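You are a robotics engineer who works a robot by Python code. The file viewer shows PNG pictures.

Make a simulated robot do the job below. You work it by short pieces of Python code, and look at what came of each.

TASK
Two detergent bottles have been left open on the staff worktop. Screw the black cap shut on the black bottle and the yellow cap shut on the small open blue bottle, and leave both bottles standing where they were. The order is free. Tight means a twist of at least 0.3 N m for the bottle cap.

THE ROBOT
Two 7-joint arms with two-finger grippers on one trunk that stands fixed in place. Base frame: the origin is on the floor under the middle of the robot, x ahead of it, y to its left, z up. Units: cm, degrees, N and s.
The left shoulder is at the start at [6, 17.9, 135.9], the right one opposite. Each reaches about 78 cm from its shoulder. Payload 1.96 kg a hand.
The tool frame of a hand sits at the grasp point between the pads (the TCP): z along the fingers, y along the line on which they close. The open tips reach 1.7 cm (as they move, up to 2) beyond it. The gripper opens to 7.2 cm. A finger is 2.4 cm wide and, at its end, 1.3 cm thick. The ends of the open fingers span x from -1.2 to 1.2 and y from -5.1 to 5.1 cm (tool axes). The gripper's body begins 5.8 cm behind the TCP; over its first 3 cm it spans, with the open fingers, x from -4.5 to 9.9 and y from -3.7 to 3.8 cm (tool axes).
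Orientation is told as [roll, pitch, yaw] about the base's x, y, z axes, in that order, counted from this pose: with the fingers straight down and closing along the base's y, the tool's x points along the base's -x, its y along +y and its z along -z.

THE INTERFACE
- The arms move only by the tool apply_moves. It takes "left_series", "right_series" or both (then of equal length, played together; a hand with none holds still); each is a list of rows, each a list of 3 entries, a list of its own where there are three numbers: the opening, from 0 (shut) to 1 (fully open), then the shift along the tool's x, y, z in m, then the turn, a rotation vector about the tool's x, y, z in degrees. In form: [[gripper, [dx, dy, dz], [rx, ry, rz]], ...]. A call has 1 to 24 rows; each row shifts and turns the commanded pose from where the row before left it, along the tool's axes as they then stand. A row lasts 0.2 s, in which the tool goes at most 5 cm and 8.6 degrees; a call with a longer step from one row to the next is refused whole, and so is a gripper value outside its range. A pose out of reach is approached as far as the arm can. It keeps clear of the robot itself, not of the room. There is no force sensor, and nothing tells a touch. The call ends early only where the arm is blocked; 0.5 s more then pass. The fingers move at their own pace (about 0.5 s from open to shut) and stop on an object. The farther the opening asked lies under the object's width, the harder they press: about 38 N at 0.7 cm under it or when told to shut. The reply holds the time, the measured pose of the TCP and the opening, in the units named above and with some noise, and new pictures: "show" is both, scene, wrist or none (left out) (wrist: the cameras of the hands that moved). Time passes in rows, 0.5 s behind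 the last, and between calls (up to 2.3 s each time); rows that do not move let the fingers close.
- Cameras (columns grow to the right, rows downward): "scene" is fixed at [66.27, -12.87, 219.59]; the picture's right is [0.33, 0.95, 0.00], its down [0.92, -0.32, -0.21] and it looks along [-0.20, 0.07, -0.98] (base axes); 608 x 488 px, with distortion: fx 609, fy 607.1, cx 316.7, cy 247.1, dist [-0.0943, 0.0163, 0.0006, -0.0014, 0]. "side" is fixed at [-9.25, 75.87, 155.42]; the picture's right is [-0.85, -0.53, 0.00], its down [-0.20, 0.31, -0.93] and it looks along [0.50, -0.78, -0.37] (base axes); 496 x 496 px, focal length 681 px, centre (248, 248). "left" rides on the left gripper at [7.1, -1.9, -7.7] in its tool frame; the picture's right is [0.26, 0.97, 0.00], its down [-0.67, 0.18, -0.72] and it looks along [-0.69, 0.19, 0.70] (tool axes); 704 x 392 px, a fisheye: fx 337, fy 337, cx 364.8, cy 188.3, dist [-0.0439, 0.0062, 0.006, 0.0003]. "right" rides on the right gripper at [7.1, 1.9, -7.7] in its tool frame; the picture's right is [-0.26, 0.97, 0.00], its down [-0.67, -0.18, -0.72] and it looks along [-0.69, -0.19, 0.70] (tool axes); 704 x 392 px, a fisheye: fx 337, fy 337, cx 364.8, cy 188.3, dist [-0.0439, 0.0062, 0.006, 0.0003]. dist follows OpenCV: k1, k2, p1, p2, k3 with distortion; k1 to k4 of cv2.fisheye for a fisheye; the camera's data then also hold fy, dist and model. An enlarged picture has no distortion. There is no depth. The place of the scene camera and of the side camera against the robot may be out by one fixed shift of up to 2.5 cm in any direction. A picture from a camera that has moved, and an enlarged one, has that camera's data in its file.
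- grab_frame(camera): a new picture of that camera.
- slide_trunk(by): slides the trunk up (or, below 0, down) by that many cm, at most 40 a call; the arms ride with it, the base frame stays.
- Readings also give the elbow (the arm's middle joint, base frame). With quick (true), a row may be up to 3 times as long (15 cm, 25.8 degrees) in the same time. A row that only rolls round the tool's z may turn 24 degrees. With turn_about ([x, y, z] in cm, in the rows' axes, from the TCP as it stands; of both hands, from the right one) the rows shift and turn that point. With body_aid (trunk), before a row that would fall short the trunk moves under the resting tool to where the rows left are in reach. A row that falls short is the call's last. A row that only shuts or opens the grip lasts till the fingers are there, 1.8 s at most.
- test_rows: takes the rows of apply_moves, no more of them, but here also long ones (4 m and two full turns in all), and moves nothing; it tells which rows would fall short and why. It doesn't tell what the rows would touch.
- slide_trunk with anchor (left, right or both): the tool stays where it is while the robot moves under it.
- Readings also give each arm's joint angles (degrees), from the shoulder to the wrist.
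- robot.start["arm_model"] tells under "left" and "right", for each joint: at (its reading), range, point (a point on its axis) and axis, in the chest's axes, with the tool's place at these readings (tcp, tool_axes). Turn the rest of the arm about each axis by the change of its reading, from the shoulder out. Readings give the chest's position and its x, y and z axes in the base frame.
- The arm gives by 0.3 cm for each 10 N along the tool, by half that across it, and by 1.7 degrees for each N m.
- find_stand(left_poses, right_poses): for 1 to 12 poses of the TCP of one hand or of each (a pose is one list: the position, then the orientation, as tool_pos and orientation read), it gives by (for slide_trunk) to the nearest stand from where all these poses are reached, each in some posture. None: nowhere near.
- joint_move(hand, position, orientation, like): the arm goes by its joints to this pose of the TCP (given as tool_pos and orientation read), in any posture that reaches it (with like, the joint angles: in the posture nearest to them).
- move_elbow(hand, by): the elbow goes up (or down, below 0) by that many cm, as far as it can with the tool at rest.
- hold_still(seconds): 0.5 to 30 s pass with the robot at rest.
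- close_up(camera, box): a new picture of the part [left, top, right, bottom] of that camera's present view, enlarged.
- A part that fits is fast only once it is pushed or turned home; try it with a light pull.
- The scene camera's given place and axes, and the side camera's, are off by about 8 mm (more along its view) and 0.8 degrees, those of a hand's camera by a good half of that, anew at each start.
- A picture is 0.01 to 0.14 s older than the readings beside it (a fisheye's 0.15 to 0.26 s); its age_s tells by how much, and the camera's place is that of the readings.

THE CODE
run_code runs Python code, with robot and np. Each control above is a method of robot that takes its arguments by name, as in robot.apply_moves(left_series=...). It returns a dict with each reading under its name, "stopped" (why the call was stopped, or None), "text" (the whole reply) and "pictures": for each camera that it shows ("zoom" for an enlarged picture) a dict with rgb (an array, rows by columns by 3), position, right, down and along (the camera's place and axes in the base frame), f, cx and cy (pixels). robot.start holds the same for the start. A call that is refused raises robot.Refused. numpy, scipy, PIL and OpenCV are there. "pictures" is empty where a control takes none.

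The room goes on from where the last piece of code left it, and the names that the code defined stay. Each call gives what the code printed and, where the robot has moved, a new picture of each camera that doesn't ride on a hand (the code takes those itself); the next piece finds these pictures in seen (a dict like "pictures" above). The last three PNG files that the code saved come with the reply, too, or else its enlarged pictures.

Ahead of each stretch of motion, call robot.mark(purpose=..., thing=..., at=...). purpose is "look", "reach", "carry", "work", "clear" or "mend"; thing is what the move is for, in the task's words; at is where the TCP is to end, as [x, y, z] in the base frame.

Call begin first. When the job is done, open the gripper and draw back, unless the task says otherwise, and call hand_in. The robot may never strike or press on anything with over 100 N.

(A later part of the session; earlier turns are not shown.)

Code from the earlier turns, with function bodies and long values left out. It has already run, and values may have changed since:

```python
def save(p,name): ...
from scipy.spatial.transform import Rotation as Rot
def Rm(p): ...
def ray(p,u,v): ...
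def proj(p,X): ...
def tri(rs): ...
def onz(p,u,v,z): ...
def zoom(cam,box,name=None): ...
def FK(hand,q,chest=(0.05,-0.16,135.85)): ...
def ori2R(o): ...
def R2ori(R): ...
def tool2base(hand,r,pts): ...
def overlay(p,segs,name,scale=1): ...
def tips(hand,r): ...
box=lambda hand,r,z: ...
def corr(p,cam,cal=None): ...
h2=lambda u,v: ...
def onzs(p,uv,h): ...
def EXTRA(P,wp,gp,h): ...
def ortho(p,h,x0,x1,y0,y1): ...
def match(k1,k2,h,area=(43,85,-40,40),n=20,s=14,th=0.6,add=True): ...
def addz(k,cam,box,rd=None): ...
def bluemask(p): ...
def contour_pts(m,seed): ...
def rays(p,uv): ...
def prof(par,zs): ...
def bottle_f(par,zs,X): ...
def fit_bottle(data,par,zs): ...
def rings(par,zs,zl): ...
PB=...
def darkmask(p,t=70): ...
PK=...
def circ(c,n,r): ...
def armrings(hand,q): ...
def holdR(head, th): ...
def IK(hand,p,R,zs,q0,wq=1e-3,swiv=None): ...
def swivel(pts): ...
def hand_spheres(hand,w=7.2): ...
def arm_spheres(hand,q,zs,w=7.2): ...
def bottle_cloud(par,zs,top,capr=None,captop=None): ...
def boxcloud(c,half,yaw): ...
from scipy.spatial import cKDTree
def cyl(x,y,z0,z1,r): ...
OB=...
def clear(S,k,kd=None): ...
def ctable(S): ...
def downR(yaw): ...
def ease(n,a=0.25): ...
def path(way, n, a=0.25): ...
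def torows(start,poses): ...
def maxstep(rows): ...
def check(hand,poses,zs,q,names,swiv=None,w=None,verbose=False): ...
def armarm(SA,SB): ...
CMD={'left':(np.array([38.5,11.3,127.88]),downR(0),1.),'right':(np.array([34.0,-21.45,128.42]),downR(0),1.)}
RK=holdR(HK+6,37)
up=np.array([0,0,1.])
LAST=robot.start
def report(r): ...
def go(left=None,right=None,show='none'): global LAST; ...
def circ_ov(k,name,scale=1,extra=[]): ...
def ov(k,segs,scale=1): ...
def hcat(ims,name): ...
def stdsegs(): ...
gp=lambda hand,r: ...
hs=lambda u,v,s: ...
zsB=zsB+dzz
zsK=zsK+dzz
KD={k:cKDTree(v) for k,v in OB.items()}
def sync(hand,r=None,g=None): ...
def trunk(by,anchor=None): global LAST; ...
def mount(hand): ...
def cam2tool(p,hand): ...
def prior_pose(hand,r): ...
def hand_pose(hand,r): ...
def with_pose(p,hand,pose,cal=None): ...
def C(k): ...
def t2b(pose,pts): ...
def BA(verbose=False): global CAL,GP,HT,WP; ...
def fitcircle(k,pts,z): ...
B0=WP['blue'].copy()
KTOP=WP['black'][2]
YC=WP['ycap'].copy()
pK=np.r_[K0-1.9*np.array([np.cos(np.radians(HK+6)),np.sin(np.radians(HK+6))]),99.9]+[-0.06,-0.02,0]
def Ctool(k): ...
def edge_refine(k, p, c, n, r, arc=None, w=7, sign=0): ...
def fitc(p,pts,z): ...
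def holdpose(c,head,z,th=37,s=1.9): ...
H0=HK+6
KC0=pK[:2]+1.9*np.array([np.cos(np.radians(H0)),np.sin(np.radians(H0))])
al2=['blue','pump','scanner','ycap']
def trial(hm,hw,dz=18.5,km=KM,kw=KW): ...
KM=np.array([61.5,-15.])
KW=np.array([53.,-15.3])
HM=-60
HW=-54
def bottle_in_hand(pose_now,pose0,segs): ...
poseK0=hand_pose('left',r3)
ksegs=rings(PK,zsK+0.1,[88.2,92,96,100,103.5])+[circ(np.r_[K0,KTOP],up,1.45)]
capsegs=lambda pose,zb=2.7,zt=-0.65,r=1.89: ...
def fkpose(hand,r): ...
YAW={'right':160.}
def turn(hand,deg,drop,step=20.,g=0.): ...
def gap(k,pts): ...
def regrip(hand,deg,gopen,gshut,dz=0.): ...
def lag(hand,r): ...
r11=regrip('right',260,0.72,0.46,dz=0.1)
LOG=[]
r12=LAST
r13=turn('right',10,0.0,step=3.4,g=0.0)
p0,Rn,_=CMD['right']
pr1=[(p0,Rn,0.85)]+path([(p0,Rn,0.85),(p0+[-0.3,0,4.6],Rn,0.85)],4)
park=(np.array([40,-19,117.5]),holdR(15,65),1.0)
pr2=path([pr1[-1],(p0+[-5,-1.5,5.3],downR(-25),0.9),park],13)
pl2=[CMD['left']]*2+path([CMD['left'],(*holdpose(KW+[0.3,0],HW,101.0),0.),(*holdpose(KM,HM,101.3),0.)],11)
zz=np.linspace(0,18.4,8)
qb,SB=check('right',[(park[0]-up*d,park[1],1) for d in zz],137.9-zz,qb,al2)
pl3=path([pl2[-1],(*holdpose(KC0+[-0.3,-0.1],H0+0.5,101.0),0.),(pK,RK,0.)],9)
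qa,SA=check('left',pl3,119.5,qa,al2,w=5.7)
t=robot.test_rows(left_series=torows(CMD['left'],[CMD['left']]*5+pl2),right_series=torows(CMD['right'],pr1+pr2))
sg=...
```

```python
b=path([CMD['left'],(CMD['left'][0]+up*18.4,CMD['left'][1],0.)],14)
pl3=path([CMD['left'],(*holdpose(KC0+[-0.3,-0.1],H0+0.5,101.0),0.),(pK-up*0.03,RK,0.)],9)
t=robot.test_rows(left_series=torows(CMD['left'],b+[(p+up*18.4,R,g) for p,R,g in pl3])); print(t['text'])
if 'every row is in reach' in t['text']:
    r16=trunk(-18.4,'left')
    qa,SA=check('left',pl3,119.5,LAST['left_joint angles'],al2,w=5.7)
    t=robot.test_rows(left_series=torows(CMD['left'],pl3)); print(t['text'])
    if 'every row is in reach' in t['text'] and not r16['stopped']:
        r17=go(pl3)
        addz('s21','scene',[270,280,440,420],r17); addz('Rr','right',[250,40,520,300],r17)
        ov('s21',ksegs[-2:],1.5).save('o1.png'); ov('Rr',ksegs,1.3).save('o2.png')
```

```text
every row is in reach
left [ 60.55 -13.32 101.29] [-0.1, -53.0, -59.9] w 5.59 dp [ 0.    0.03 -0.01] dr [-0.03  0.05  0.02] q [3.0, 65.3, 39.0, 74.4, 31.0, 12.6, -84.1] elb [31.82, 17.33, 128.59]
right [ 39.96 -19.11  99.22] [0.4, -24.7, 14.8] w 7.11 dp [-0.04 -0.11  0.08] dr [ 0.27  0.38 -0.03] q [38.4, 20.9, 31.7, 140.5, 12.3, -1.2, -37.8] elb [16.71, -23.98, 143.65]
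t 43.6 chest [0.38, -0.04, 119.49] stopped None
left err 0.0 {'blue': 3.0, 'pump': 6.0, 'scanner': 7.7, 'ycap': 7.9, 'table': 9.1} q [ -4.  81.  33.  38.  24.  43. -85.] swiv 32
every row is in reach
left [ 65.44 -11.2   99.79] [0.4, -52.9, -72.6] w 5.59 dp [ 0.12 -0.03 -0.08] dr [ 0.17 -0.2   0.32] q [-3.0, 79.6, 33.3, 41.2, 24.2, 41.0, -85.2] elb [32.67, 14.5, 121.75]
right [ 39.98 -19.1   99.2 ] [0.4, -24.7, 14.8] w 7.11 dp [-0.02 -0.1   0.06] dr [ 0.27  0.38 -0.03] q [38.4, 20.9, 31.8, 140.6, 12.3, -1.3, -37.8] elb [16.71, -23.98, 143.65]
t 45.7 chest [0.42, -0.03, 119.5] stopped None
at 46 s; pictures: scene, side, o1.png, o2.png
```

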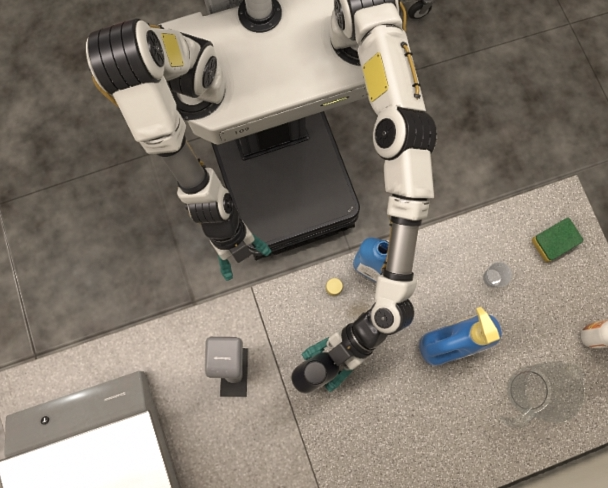

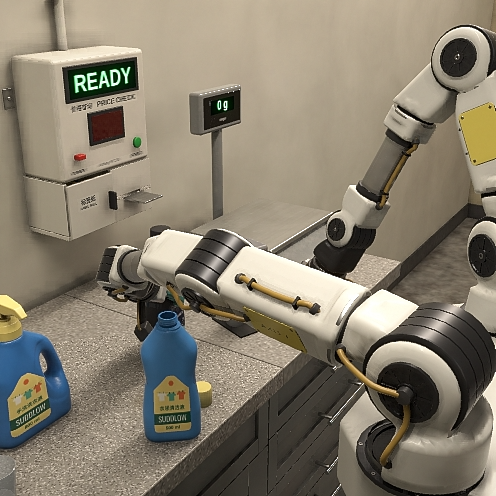

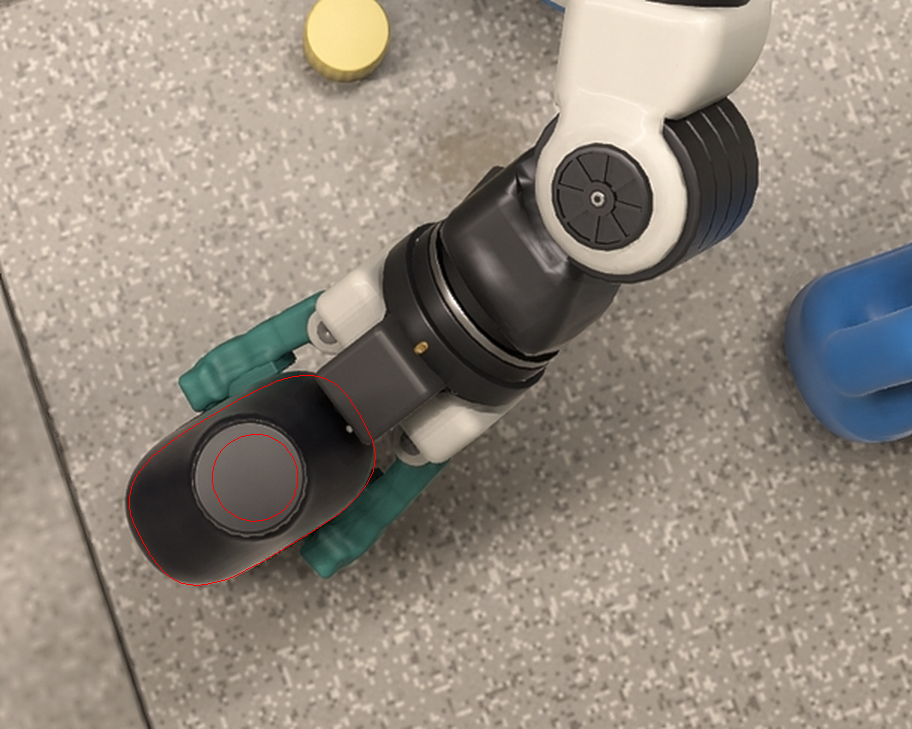

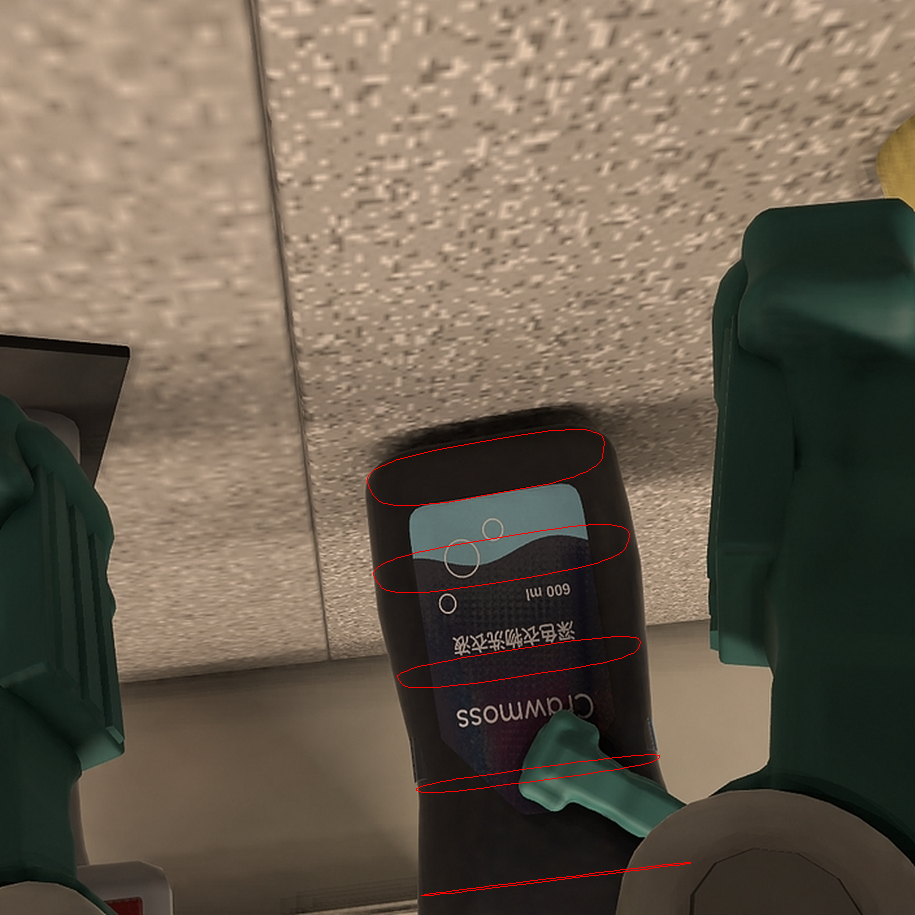

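```python
p0=CMD['left'][0]
pl=[(p0,RK,1.)]+path([(p0,RK,1.),(p0-7*RK[:,2],RK,1.)],6)
robot.mark(purpose='clear',thing='black bottle',at=(p0-7*RK[:,2]+up*15.5).round(1).tolist())
r18=go(pl)
addz('s22','scene',[270,280,440,420],r18); addz('Lk','left',[120,0,620,392],r18)
hcat([ov('s22',ksegs[-2:],1.3),ov('Lk',ksegs,1.1)],'o1.png')
# check before lifting that the fingers are clear of the bottle
S,nf=arm_spheres('left',LAST['left_joint angles'],119.5); print('clear of black',clear(S,'black'))
r19=trunk(15.5)
addz('s23','scene',[315,225,410,305],r19); addz('d14','side',[130,300,270,450],r19); addz('Rs','right',[430,0,680,230],r19)
bsegs=rings(PB,zsB+0.1,[88,94,98,102])+[circ(B0,up,1.4),circ(YC,up,1.72)]
hcat([ov('s23',bsegs[-3:],1.2),ov('Rs',bsegs)],'o2.png')
```

```text
left [ 63.73  -5.88 104.04] [0.4, -53.0, -73.0] w 7.15 dp [ 0.08 -0.04 -0.04] dr [ 0.07 -0.23 -0.08] q [8.6, 67.4, 36.5, 60.3, 25.6, 39.6, -89.3] elb [31.84, 19.42, 127.39]
right [ 39.96 -19.09  99.2 ] [0.4, -24.7, 14.8] w 7.11 dp [-0.04 -0.09  0.06] dr [ 0.27  0.38 -0.03] q [38.3, 21.0, 31.6, 140.5, 12.3, -1.3, -37.8] elb [16.98, -24.46, 143.62]
t 47.9 chest [0.34, -0.01, 119.49] stopped None
clear of black 2.178781084876296
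left [ 63.76  -5.82 119.48] [0.3, -53.0, -73.0] w 7.15 dp [0.11 0.02 0.18] dr [ 0.05 -0.17 -0.16] q [9.1, 67.4, 37.5, 60.4, 24.2, 39.6, -88.5] elb [32.15, 20.0, 142.65]
right [ 40.04 -19.16 114.48] [0.4, -24.7, 14.8] w 7.11 dp [ 0.04 -0.16  0.12] dr [ 0.27  0.38 -0.03] q [38.5, 20.4, 31.9, 140.6, 8.4, -0.8, -33.7] elb [16.69, -24.34, 159.03]
t 50.3 chest [0.33, 0.08, 134.71] stopped None
at 50 s; pictures: scene, side, o1.png, o2.png
```

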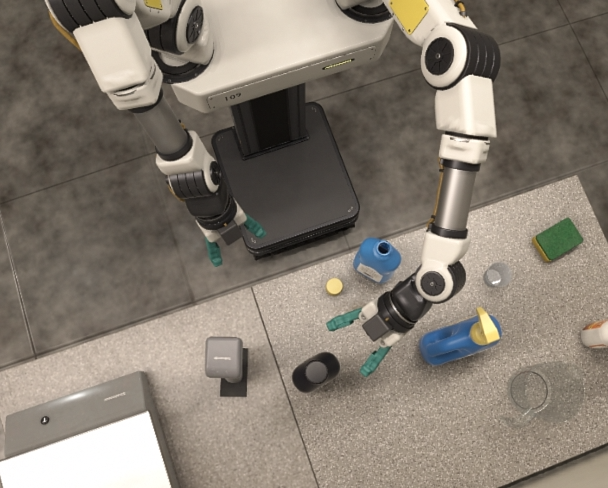

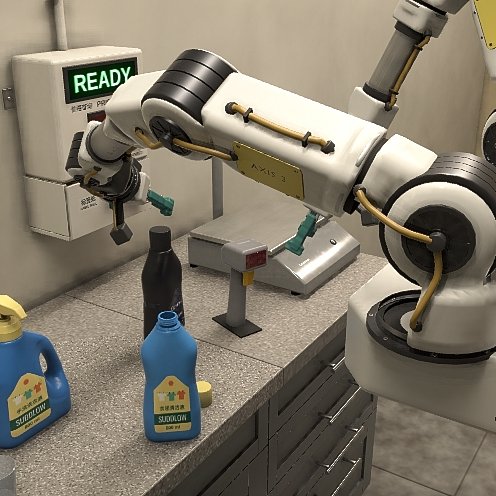

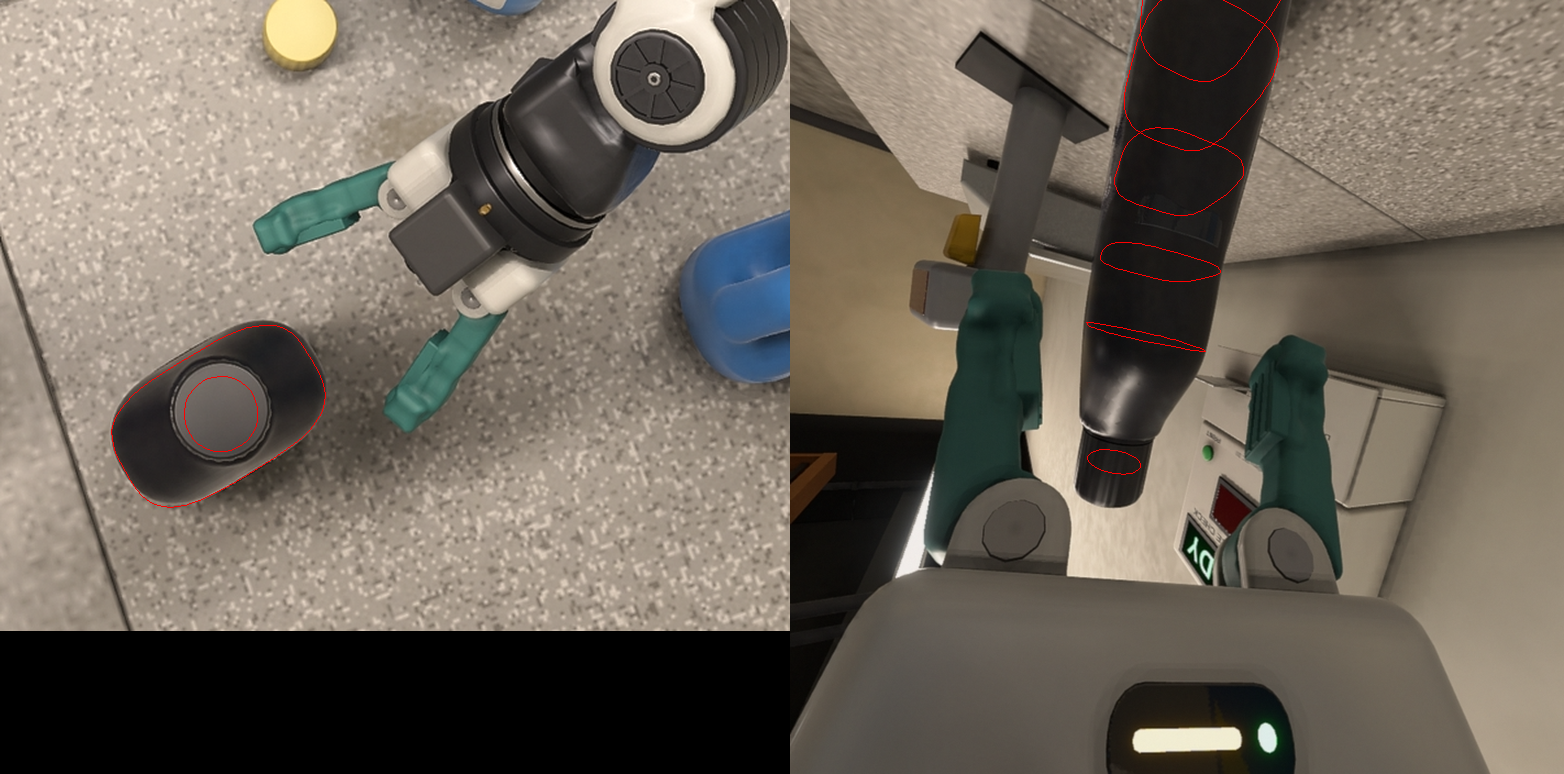

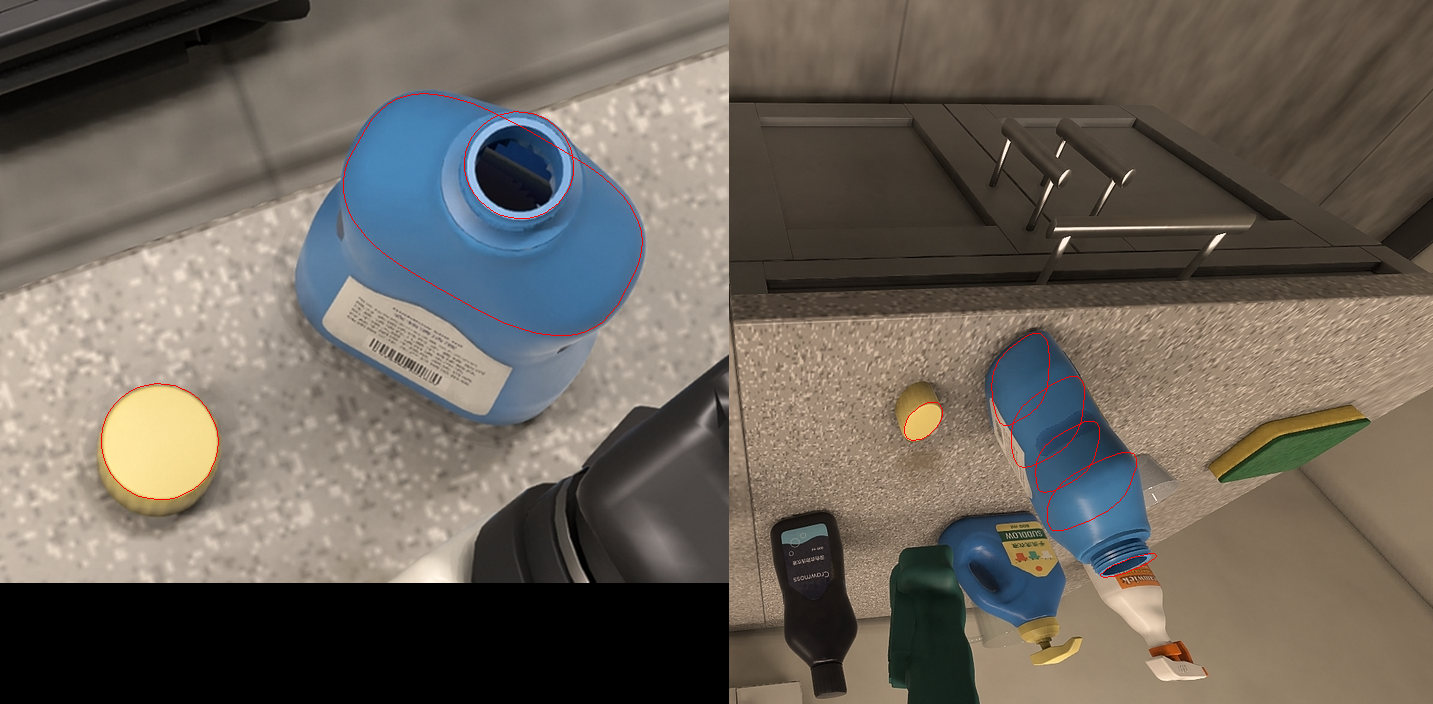

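```python
a=onzs(C('s23'),[hs(328,333,1.2),hs(484,414,1.2)],89.5); d=a[1]-a[0]; print('label edge',np.degrees(np.arctan2(d[1],d[0])))
a=onzs(C('s23'),[hs(352,276,1.2),hs(512,368,1.2)],95); d=a[1]-a[0]; print('label top',np.degrees(np.arctan2(d[1],d[0])))
a=onzs(C('s23'),[hs(370,346,1.2),hs(438,385,1.2)],90.5); d=a[1]-a[0]; print('barcode',np.degrees(np.arctan2(d[1],d[0])))
a=onzs(C('d3'),[(97,414),(219,403)],90.5); d=a[0]-a[1]; print('front',np.degrees(np.arctan2(d[1],d[0])))
PB[2]=42.; PB[:2]=B0[:2]
parB=PB.copy(); parB[4:14]=[4.3,4.45,4.4,4.05,3.85,3.95,4.2,4.2,3.45,2.25]; parB[14:24]=[2.6,2.75,2.7,2.45,2.35,2.4,2.6,2.55,2.3,2.05]
OB['blue']=bottle_cloud(parB,zsB+0.1,B0[2]); KD['blue']=cKDTree(OB['blue'])
for yaw in [0,20,30,42,55,70,90,110,130]:
    q=[-20,70,20,60,20,45,0]; m=99; ok=0
    for z in [104,101,98,95,92,90.1]:
        q,e=IK('left',np.r_[YC[:2],z],downR(yaw),134.7,q); S,nf=arm_spheres('left',q,134.7,5.3); m=min(m,clear(S,'blue')); ok=max(ok,e)
    print(yaw,round(m,2),round(ok,2),q.round())
HB=42.
for th in [15,20,25,30]:
    p,R=holdpose(B0,HB,98.2,th,1.6); q,e=IK('right',p,R,134.7,[30,60,10,100,0,-50,0]); S,nf=arm_spheres('right',q,134.7,5.2)
    print(th,q.round(),round(e,2),'blue',round(clear(S[nf:],'blue'),2),'table',round(ctable(S),1))
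```

```text
label edge 42.9202775492483
label top 40.330971610410785
barcode 40.46080946320827
front 41.46013463783809
0 1.94 0.0 [-28.  89.  -5.  54.   9.  37.  21.]
20 1.91 0.0 [-30.  89.  -9.  54.  15.  37.  38.]
30 1.84 0.0 [-31.  89. -11.  54.  18.  38.  47.]
42 1.94 0.0 [-32.  90. -13.  54.  21.  38.  57.]
55 1.88 0.0 [-33.  90. -15.  54.  24.  38.  69.]
70 2.04 0.0 [-35.  90. -17.  54.  28.  39.  82.]
90 1.5 0.0 [-36.  91. -20.  54.  32.  40. 100.]
110 1.61 0.0 [-38.  91. -23.  54.  36.  40. 119.]
130 1.52 0.0 [-39.  92. -25.  54.  40.  41. 137.]
15 [ -4.  86.  15.  98. -31. -69. -15.] 0.0 blue 2.16 table 5.5
20 [ -4.  83.  16. 100. -29. -64. -16.] 0.0 blue 1.79 table 6.4
25 [ -4.  80.  17. 102. -27. -58. -17.] 0.0 blue 1.46 table 7.3
30 [ -4.  77.  17. 103. -24. -51. -18.] 0.0 blue 1.14 table 8.2
at 50 s; pictures: none, as the robot has not moved
```

```python
HB=41.5; pB,RB=holdpose(B0,HB,98.2,20,1.6)
al3=['blue','black','pump','scanner']
wl=[CMD['left'],(np.array([55.5,-4.3,112.5]),holdR(-8,68),0.9),(np.array([50.4,-3.3,103.]),downR(52),0.75),(np.r_[YC[:2],96.5],downR(65),0.73)]
pl=path(wl,23,a=0.15)
waitB=pB-14.5*RB[:,2]
pr=path([CMD['right'],(waitB,RB,1.)],23)
qa,SA=check('left',pl,134.7,LAST['left_joint angles'],al3,verbose=True); qb,SB=check('right',pr,134.7,LAST['right_joint angles'],al3+['ycap'],verbose=True)
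print(armarm(SA,SB),maxstep(torows(CMD['left'],pl)),maxstep(torows(CMD['right'],pr)))
print(robot.test_rows(left_series=torows(CMD['left'],pl),right_series=torows(CMD['right'],pr))['text'])
pY=np.r_[YC[:2],90.05]
qa2,SA=check('left',path([pl[-1],(pY,downR(65),0.73)],5),134.7,qa,al3); print(armarm(SA,[SB[-1]]*5))
```

```text
[ 63.4  -5.8 119.2] [  9.  67.  37.  62.  25.  38. -87.] 0.0
[ 62.8  -5.7 118.9] [  9.  64.  35.  66.  25.  33. -84.] 0.0
[ 62.   -5.5 118.4] [  8.  60.  33.  72.  27.  28. -78.] 0.0
[ 61.1  -5.4 117.8] [  5.  56.  29.  78.  28.  23. -71.] 0.0
[ 60.2  -5.2 117.1] [  1.  53.  23.  82.  30.  19. -63.] 0.0
[ 59.4  -5.  116.5] [ -6.  50.  16.  85.  31.  16. -54.] 0.0
[ 58.6  -4.9 115.8] [-14.  48.   7.  87.  31.  16. -44.] 0.0
[ 57.8  -4.7 115. ] [-23.  47.  -2.  87.  31.  16. -33.] 0.0
[ 57.   -4.6 114.2] [-31.  48. -12.  88.  30.  19. -21.] 0.0
[ 56.3  -4.4 113.4] [-39.  50. -20.  87.  29.  22. -10.] 0.0
[ 55.6  -4.3 112.6] [-45.  53. -26.  85.  28.  26.  -0.] 0.0
[ 54.9  -4.2 111.8] [-47.  55. -29.  84.  30.  29.   7.] 0.0
[ 54.2  -4.1 111. ] [-48.  57. -30.  84.  31.  32.  14.] 0.0
[ 53.6  -4.  110.2] [-49.  58. -32.  83.  32.  35.  20.] 0.0
[ 52.9  -3.9 109.4] [-50.  60. -33.  82.  34.  37.  26.] 0.0
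[ 52.3  -3.8 108.4] [-50.  61. -33.  81.  36.  40.  32.] 0.0
[ 51.7  -3.7 107.4] [-49.  63. -34.  79.  37.  42.  38.] 0.0
[ 51.2  -3.5 106.1] [-49.  66. -34.  78.  39.  45.  44.] 0.0
[ 50.8  -3.4 104.6] [-48.  68. -33.  76.  41.  46.  49.] 0.0
[ 50.4  -3.3 102.9] [-46.  71. -33.  74.  44.  48.  54.] 0.0
[ 50.1  -3.2 100.1] [-46.  75. -32.  72.  46.  46.  60.] 0.0
[49.9 -3.1 97.7] [-45.  79. -32.  69.  47.  45.  64.] 0.0
[49.9 -3.  96.5] [-45.  81. -32.  68.  48.  44.  66.] 0.0
left err 0.0 {'blue': 2.2, 'black': 7.6, 'pump': 13.5, 'scanner': 11.9, 'table': 7.3} q [-45.  81. -32.  68.  48.  44.  66.] swiv -34
[ 40.  -18.8 114.2] [ 38.  22.  31. 140.   8.  -2. -34.] 0.0
[ 39.9 -18.5 114. ] [ 39.  23.  33. 141.   7.  -4. -34.] 0.0
[ 39.8 -18.  113.6] [ 42.  25.  36. 142.   6.  -7. -34.] 0.0
[ 39.7 -17.4 113.2] [ 44.  27.  38. 142.   4. -10. -34.] 0.0
[ 39.5 -16.6 112.6] [ 45.  30.  39. 143.   1. -14. -34.] 0.0
[ 39.4 -15.8 112. ] [ 46.  33.  40. 144.  -1. -18. -35.] 0.0
[ 39.2 -15.  111.4] [ 47.  36.  40. 145.  -4. -23. -36.] 0.0
[ 39.1 -14.2 110.8] [ 47.  40.  40. 145.  -7. -27. -36.] 0.0
[ 38.9 -13.4 110.2] [ 47.  43.  40. 145. -10. -30. -37.] 0.0
[ 38.8 -12.5 109.7] [ 47.  47.  39. 145. -12. -34. -38.] 0.0
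[ 38.6 -11.7 109.1] [ 47.  51.  38. 145. -16. -38. -40.] 0.0
[ 38.5 -10.9 108.5] [ 47.  54.  37. 144. -19. -41. -41.] 0.0
[ 38.3 -10.1 107.9] [ 46.  58.  36. 144. -22. -44. -42.] 0.0
[ 38.2  -9.3 107.3] [ 46.  62.  35. 143. -26. -47. -43.] 0.0
[ 38.   -8.5 106.7] [ 45.  65.  33. 141. -29. -49. -44.] 0.0
[ 37.8  -7.7 106.1] [ 45.  69.  32. 140. -33. -51. -44.] 0.0
[ 37.7  -6.8 105.5] [ 44.  72.  31. 138. -36. -53. -45.] 0.0
[ 37.5  -6.  104.9] [ 43.  75.  30. 137. -40. -55. -46.] 0.0
[ 37.4  -5.3 104.3] [ 43.  78.  29. 135. -43. -57. -46.] 0.0
[ 37.3  -4.6 103.9] [ 42.  81.  29. 133. -46. -58. -46.] 0.0
[ 37.2  -4.2 103.5] [ 41.  82.  28. 132. -48. -59. -46.] 0.0
[ 37.1  -3.8 103.3] [ 41.  84.  28. 131. -49. -59. -46.] 0.0
[ 37.1  -3.6 103.2] [ 41.  84.  28. 130. -50. -60. -46.] 0.0
right err 0.0 {'blue': 9.7, 'black': 21.0, 'pump': 28.6, 'scanner': 13.6, 'ycap': 13.9, 'table': 14.5} q [ 41.  84.  28. 130. -50. -60. -46.] swiv -52
4.6 (np.float64(2.77), np.float64(7.19)) (np.float64(1.02), np.float64(2.75))
every row is in reach
left err 0.0 {'blue': 2.0, 'black': 10.4, 'pump': 15.6, 'scanner': 11.9, 'table': 0.8} q [-42.  93. -31.  54.  49.  43.  69.] swiv -36
4.5
at 50 s; pictures: scene, side
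```

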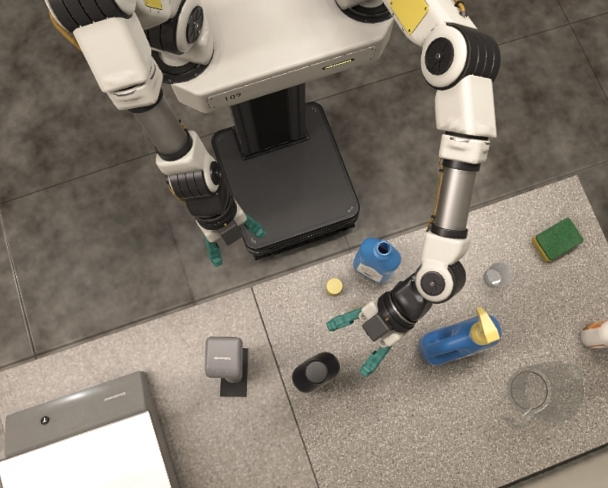

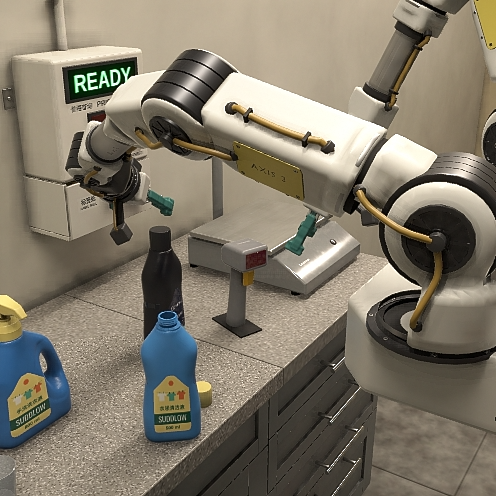

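```python
pr=path([CMD['right'],(np.array([40.2,-12.,107.5]),holdR(27,43),1.),(waitB,RB,1.)],23)
qb,SB=check('right',pr,134.7,LAST['right_joint angles'],al3+['ycap']); qa,SA=check('left',pl,134.7,LAST['left_joint angles'],al3); print(armarm(SA,SB))
t=robot.test_rows(left_series=torows(CMD['left'],pl),right_series=torows(CMD['right'],pr)); print(t['text'])
if 'every row is in reach' in t['text']:
    robot.mark(purpose='reach',thing='yellow cap (left hand); right hand toward the small blue bottle',at=pY.round(1).tolist())
    r20=go(pl,pr)
    addz('Ll','left',[250,20,470,220],r20); addz('Rt','right',[130,0,630,392],r20)
    bsegs=rings(parB,zsB+0.1,[88,94,98,102])+[circ(B0,up,1.4),circ(YC,up,1.68),circ(np.r_[YC[:2],HT],up,1.75)]
    ov('Ll',bsegs[-2:],1.3).save('o1.png'); ov('Rt',bsegs,1.3).save('o2.png')
    print(hand_pose('left',r20)[0]); match('s1','Ll',HT,add=False)
```

```text
right err 0.0 {'blue': 9.5, 'black': 19.2, 'pump': 28.6, 'scanner': 12.7, 'ycap': 13.9, 'table': 14.5} q [ 39.  83.  27. 130. -50. -61. -45.] swiv -50
left err 0.0 {'blue': 2.2, 'black': 7.6, 'pump': 13.5, 'scanner': 11.9, 'table': 7.3} q [-45.  81. -32.  68.  48.  44.  66.] swiv -34
4.6
every row is in reach
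left [49.96 -3.07 96.81] [0.0, -0.2, 64.8] w 5.28 dp [ 0.08 -0.06  0.31] dr [ 0.18 -0.08 -0.2 ] q [-45.2, 79.8, -31.2, 68.8, 47.2, 43.7, 66.0] elb [26.52, 0.09, 136.54]
right [ 37.01  -3.79 103.52] [-0.1, -69.7, 41.8] w 7.11 dp [-0.07 -0.15  0.36] dr [-0.23  0.2   0.21] q [41.6, 83.8, 27.7, 131.6, -50.2, -59.2, -46.8] elb [27.56, -34.68, 134.88]
t 55.8 chest [0.28, -0.1, 134.63] stopped None
[49.96976337 -3.15071717 96.81444079]
s1 Ll few 1
at 56 s; pictures: scene, side, o1.png, o2.png
```

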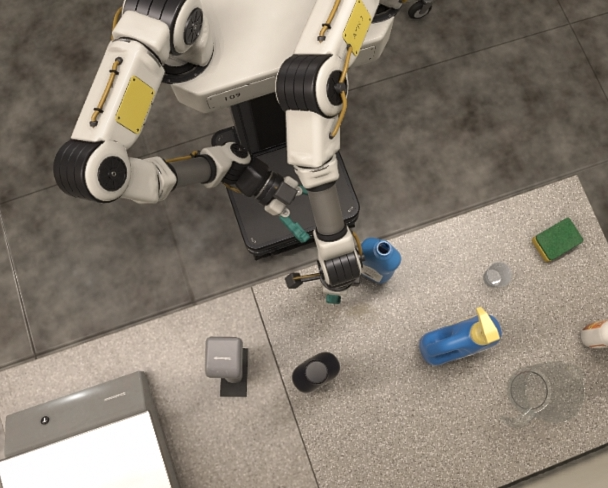

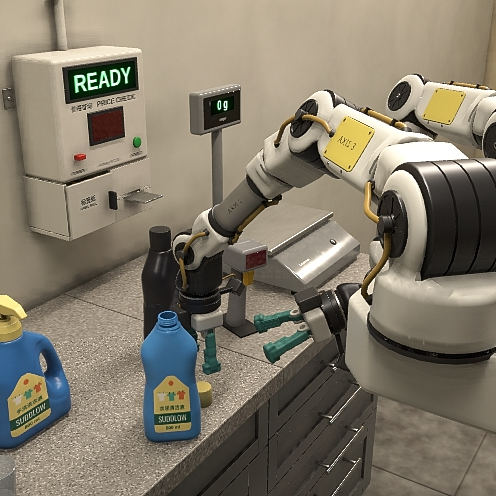

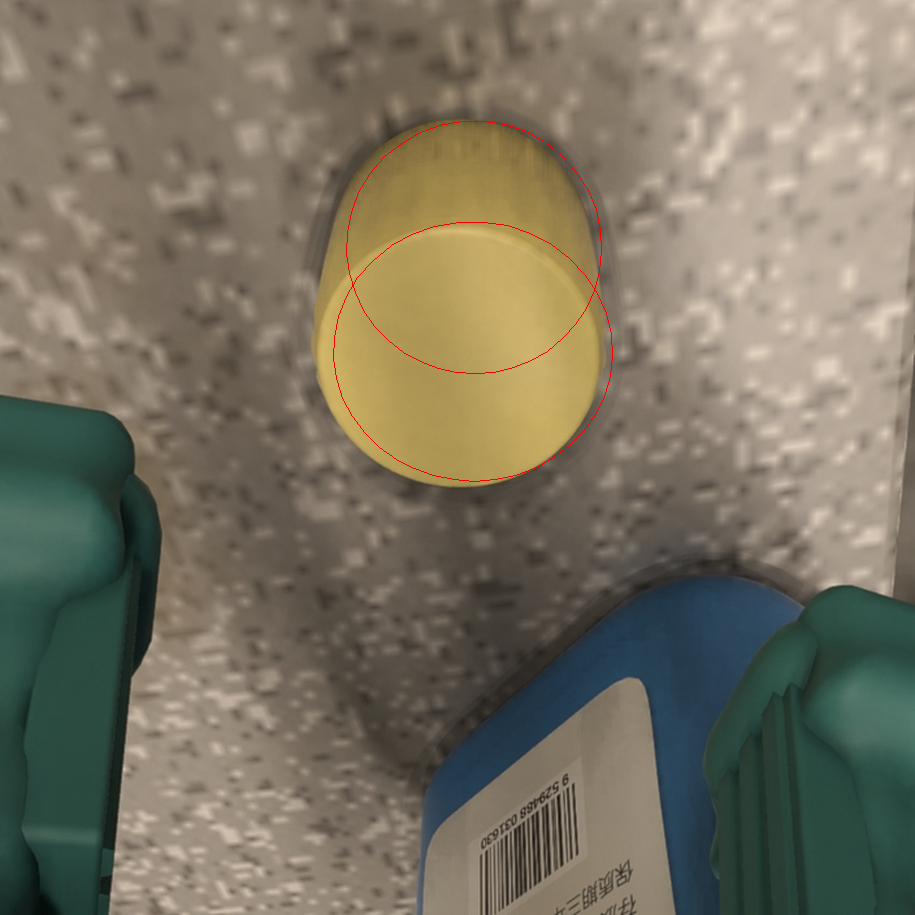

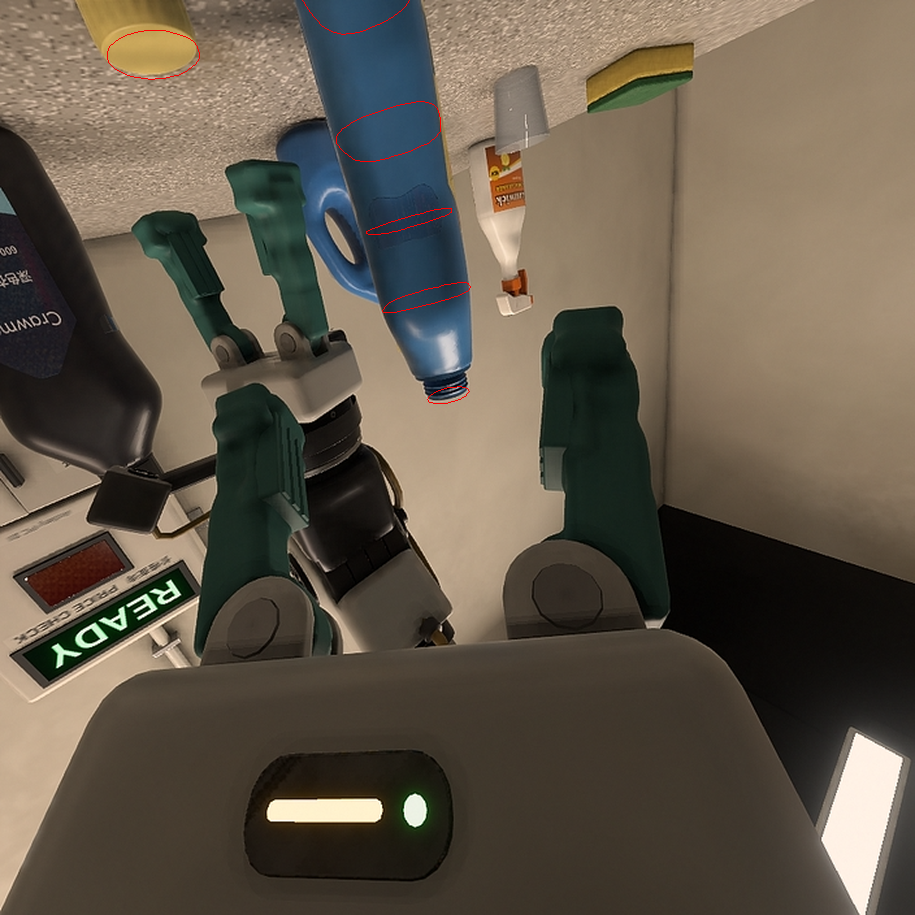

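```python
hp=hand_pose('left',r20)
top=[hs(*p,1.3) for p in [(460,222),(380,243),(545,250),(316,350),(602,352),(460,487),(360,450),(560,448)]]
pt=Ctool('Ll')
for z in [6.3,6.5,6.7]: print(z,fitc(pt,top,z))
c,_,_=fitc(pt,top,6.52); Yw=t2b(hp,np.r_[c,6.52]); print(Yw, YC, FK('left',r20['left_joint angles'],r20['chest position'])[0])
CMD['left']=(hp[0].copy(),CMD['left'][1],CMD['left'][2])
hpR=hand_pose('right',r20); CMD['right']=(hpR[0].copy(),CMD['right'][1],1.)
pY=np.r_[0.65*Yw[:2]+0.35*YC[:2],89.95]; print(pY)
R65=downR(65)
pl=path([CMD['left'],(pY,R65,0.7)],6)+[(pY,R65,0.7),(pY,R65,0.)]
t=robot.test_rows(left_series=torows(CMD['left'],pl)); print(t['text'])
if 'every row is in reach' in t['text']:
    r21=go(pl)
    addz('Lm','left',[220,40,520,340],r21); addz('Ru','right',[130,0,400,200],r21)
    hcat([ov('Lm',[],1.3),ov('Ru',bsegs[-2:],1.)],'o1.png'); print(hand_pose('left',r21)[0])
```

```text
6.3 (array([-0.03 , -0.047]), np.float64(1.691), np.float64(0.01))
6.5 (array([-0.134, -0.023]), np.float64(1.717), np.float64(0.01))
6.7 (array([-0.238,  0.001]), np.float64(1.742), np.float64(0.01))
[50.05573674 -3.00612615 90.2949869 ] [49.87805159 -3.01456528 90.28351406] [49.8951081  -3.09639185 96.8018767 ]
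[49.99354694 -3.00907985 89.95      ]
every row is in reach
left [50.13 -2.98 89.91] [0.3, 0.0, 64.9] w 3.51 dp [ 0.14  0.03 -0.04] dr [ 0.13  0.27 -0.1 ] q [-41.2, 93.1, -29.7, 54.3, 46.9, 42.7, 69.6] elb [27.32, 1.56, 130.17]
right [ 37.    -3.79 103.52] [-0.1, -69.7, 41.8] w 7.11 dp [0.01 0.   0.1 ] dr [-0.23  0.2   0.21] q [41.6, 83.7, 27.7, 131.6, -50.2, -59.2, -46.8] elb [27.56, -34.68, 134.88]
t 58.4 chest [0.28, -0.1, 134.63] stopped None
[50.11480224 -3.11849079 89.90795804]
at 58 s; pictures: scene, side, o1.png
```

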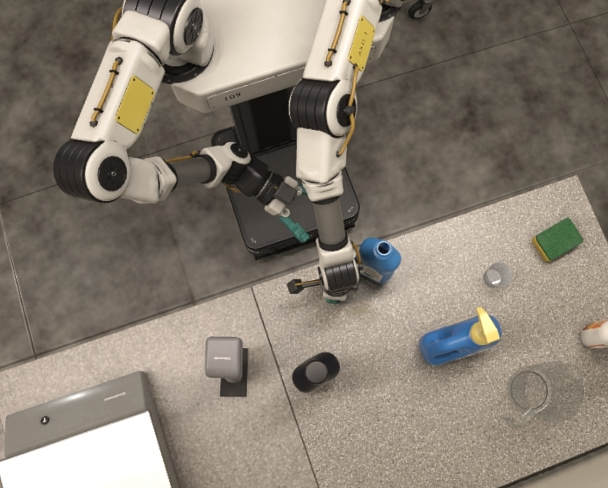

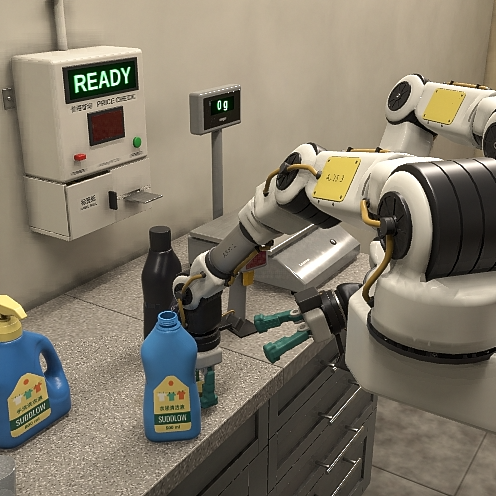

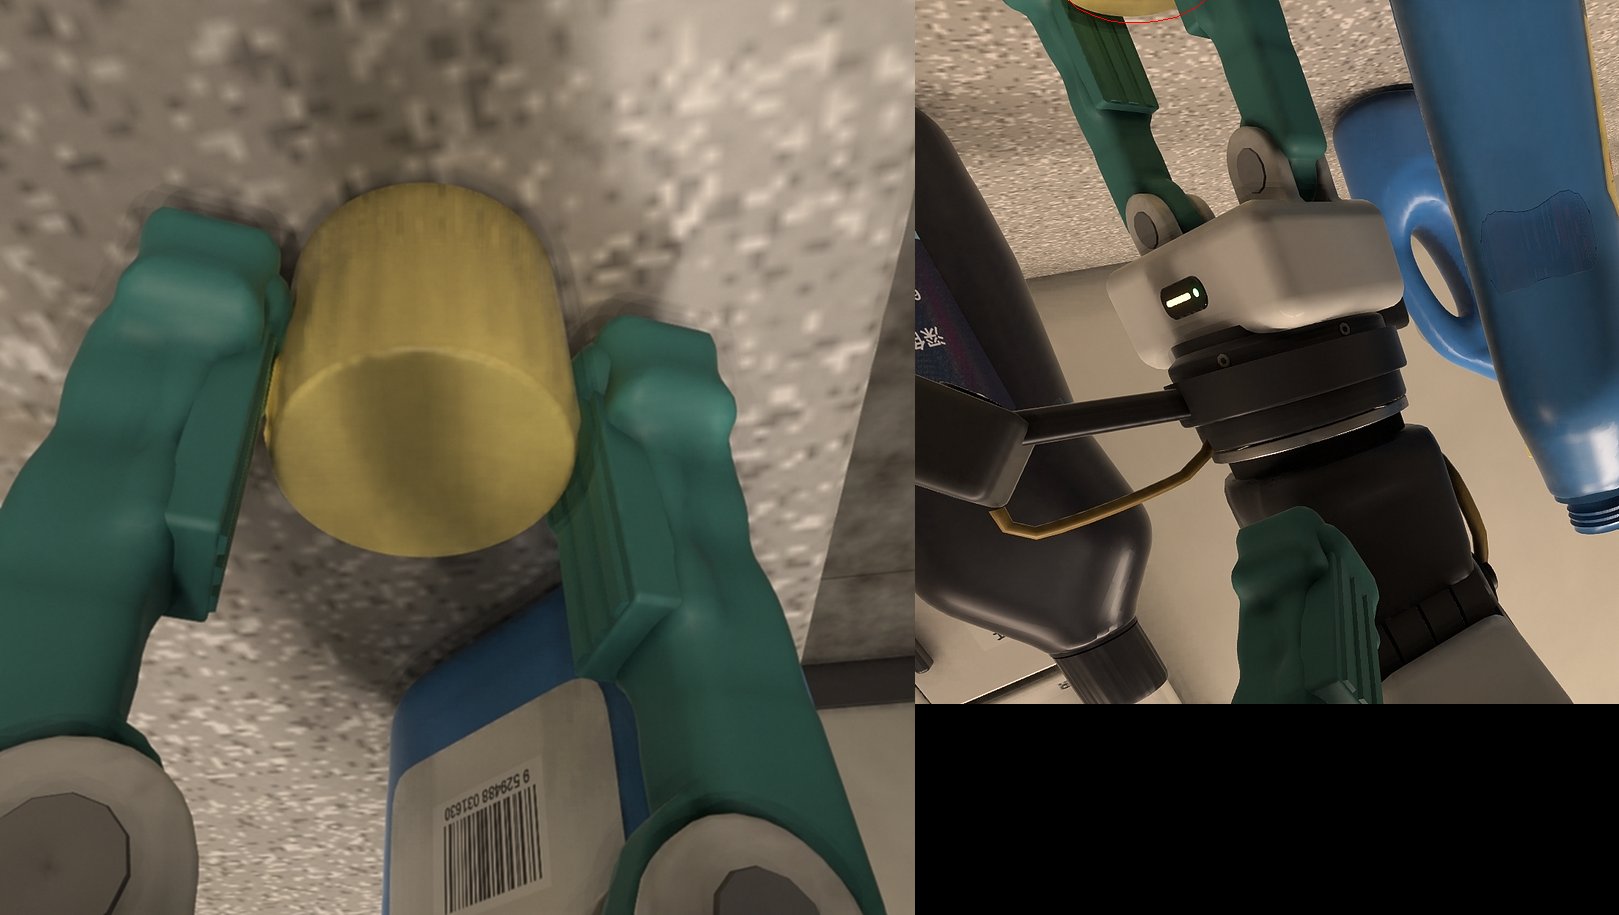

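```python
pt=Ctool('Lm')
top=[hs(*p,1.3) for p in [(420,346),(340,366),(500,364),(272,450),(576,445),(425,557),(320,527),(530,522)]]
bot=[hs(*p,1.3) for p in [(420,182),(360,196),(318,230),(480,194),(525,226),(552,275)]]
for z in[-0.45,-0.35,-0.25]: print(z,fitc(pt,top,z))
for z in[2.5,2.6,2.7]: print(z,fitc(pt,bot,z))
p0=CMD['left'][0]
pl=path([CMD['left'],(p0+[0.1,-0.2,9],downR(68),0.),(np.array([49.7,-2.3,110.]),downR(108),0.)],13); pl+=[pl[-1]]*5
pr=[CMD['right']]*7+path([CMD['right'],(pB,RB,1.)],9)+[(pB,RB,1.),(pB,RB,0.)]
qa,SA=check('left',pl,134.7,LAST['left_joint angles'],al3,w=3.6); qb,SB=check('right',pr,134.7,LAST['right_joint angles'],al3,w=7.2)
print(armarm(SA,SB),maxstep(torows(CMD['left'],pl)),maxstep(torows(CMD['right'],pr)))
t=robot.test_rows(left_series=torows(CMD['left'],pl),right_series=torows(CMD['right'],pr)); print(t['text'])
pl2=path([pl[-1],(np.array([49.0,2.5,112.6]),downR(130),0.),(np.r_[B0[:2],112.1],downR(150),0.)],9)
qa2,SA2=check('left',pl2,134.7,qa,al3,w=3.6)
pp=[(np.r_[B0[:2],110.],downR(150-20*(i+1)),0.) for i in range(17)]
qa3,SA3=check('left',pp,134.7,qa2,['black','pump'],w=5.2); print(armarm(SA3,[SB[-1]]*17))
```

```text
-0.45 (array([ 0.172, -0.014]), np.float64(1.644), np.float64(0.05))
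-0.35 (array([0.07 , 0.011]), np.float64(1.669), np.float64(0.05))
-0.25 (array([-0.033,  0.036]), np.float64(1.694), np.float64(0.051))
2.5 (array([ 0.241, -0.052]), np.float64(1.694), np.float64(0.016))
2.6 (array([ 0.171, -0.035]), np.float64(1.712), np.float64(0.016))
2.7 (array([ 0.1  , -0.018]), np.float64(1.73), np.float64(0.017))
left err 0.0 {'blue': 2.1, 'black': 9.8, 'pump': 15.5, 'scanner': 11.4, 'table': 1.7} q [-53.  62. -42.  82.  46.  54. 106.] swiv -36
right err 0.0 {'blue': 0.7, 'black': 16.8, 'pump': 15.4, 'scanner': 20.9, 'table': 6.4} q [ 23.  97.  39. 100. -40. -48. -43.] swiv -61
4.5 (np.float64(2.65), np.float64(5.44)) (np.float64(2.0), np.float64(0.0))
every row is in reach
left err 0.0 {'blue': 2.0, 'black': 10.1, 'pump': 15.3, 'scanner': 17.5, 'table': 21.2} q [-51.  56. -49.  96.  51.  53. 132.] swiv -39
left err 0.0 {'black': 14.9, 'pump': 11.0, 'table': 20.8} q [   4.   49.   24.   95.  -27.   42. -157.] swiv 18
4.3
at 58 s; pictures: scene, side
```

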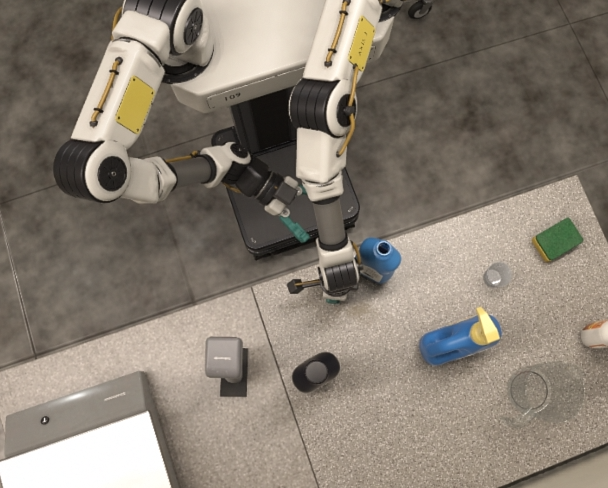

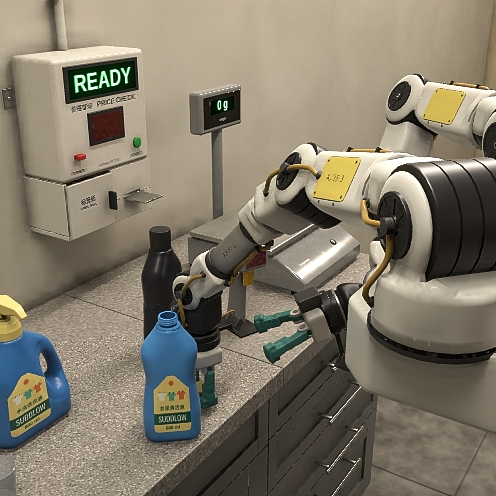

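```python
robot.mark(purpose='reach',thing='small blue bottle (right hand holds it); left hand lifts the yellow cap',at=pB.round(1).tolist())
r22=go(pl,pr)
addz('s24','scene',[350,225,410,285],r22); addz('d15','side',[140,285,230,375],r22); addz('Ln','left',[220,40,520,340],r22); addz('Rv','right',[130,0,630,392],r22)
hcat([ov('s24',bsegs[3:5],1.3),ov('d15',bsegs[3:5],1.4)],'o1.png'); hcat([ov('Ln',bsegs[4:5],1.2),ov('Rv',bsegs[:5],1.2)],'o2.png')
```

```text
left [ 49.71  -2.25 109.99] [0.1, 0.1, 107.8] w 3.51 dp [ 0.01  0.05 -0.01] dr [-0.13  0.06 -0.2 ] q [-47.1, 57.8, -32.4, 83.4, 36.8, 49.5, 110.6] elb [23.92, 1.04, 147.19]
right [47.22  5.38 98.24] [1.1, -69.9, 40.6] w 5.03 dp [-0.07 -0.01  0.04] dr [0.22 0.32 0.13] q [24.1, 98.2, 39.0, 100.2, -41.1, -47.7, -43.6] elb [31.02, -26.23, 128.86]
t 63.2 chest [0.19, -0.04, 135.21] stopped None
at 63 s; pictures: scene, side, o1.png, o2.png
```

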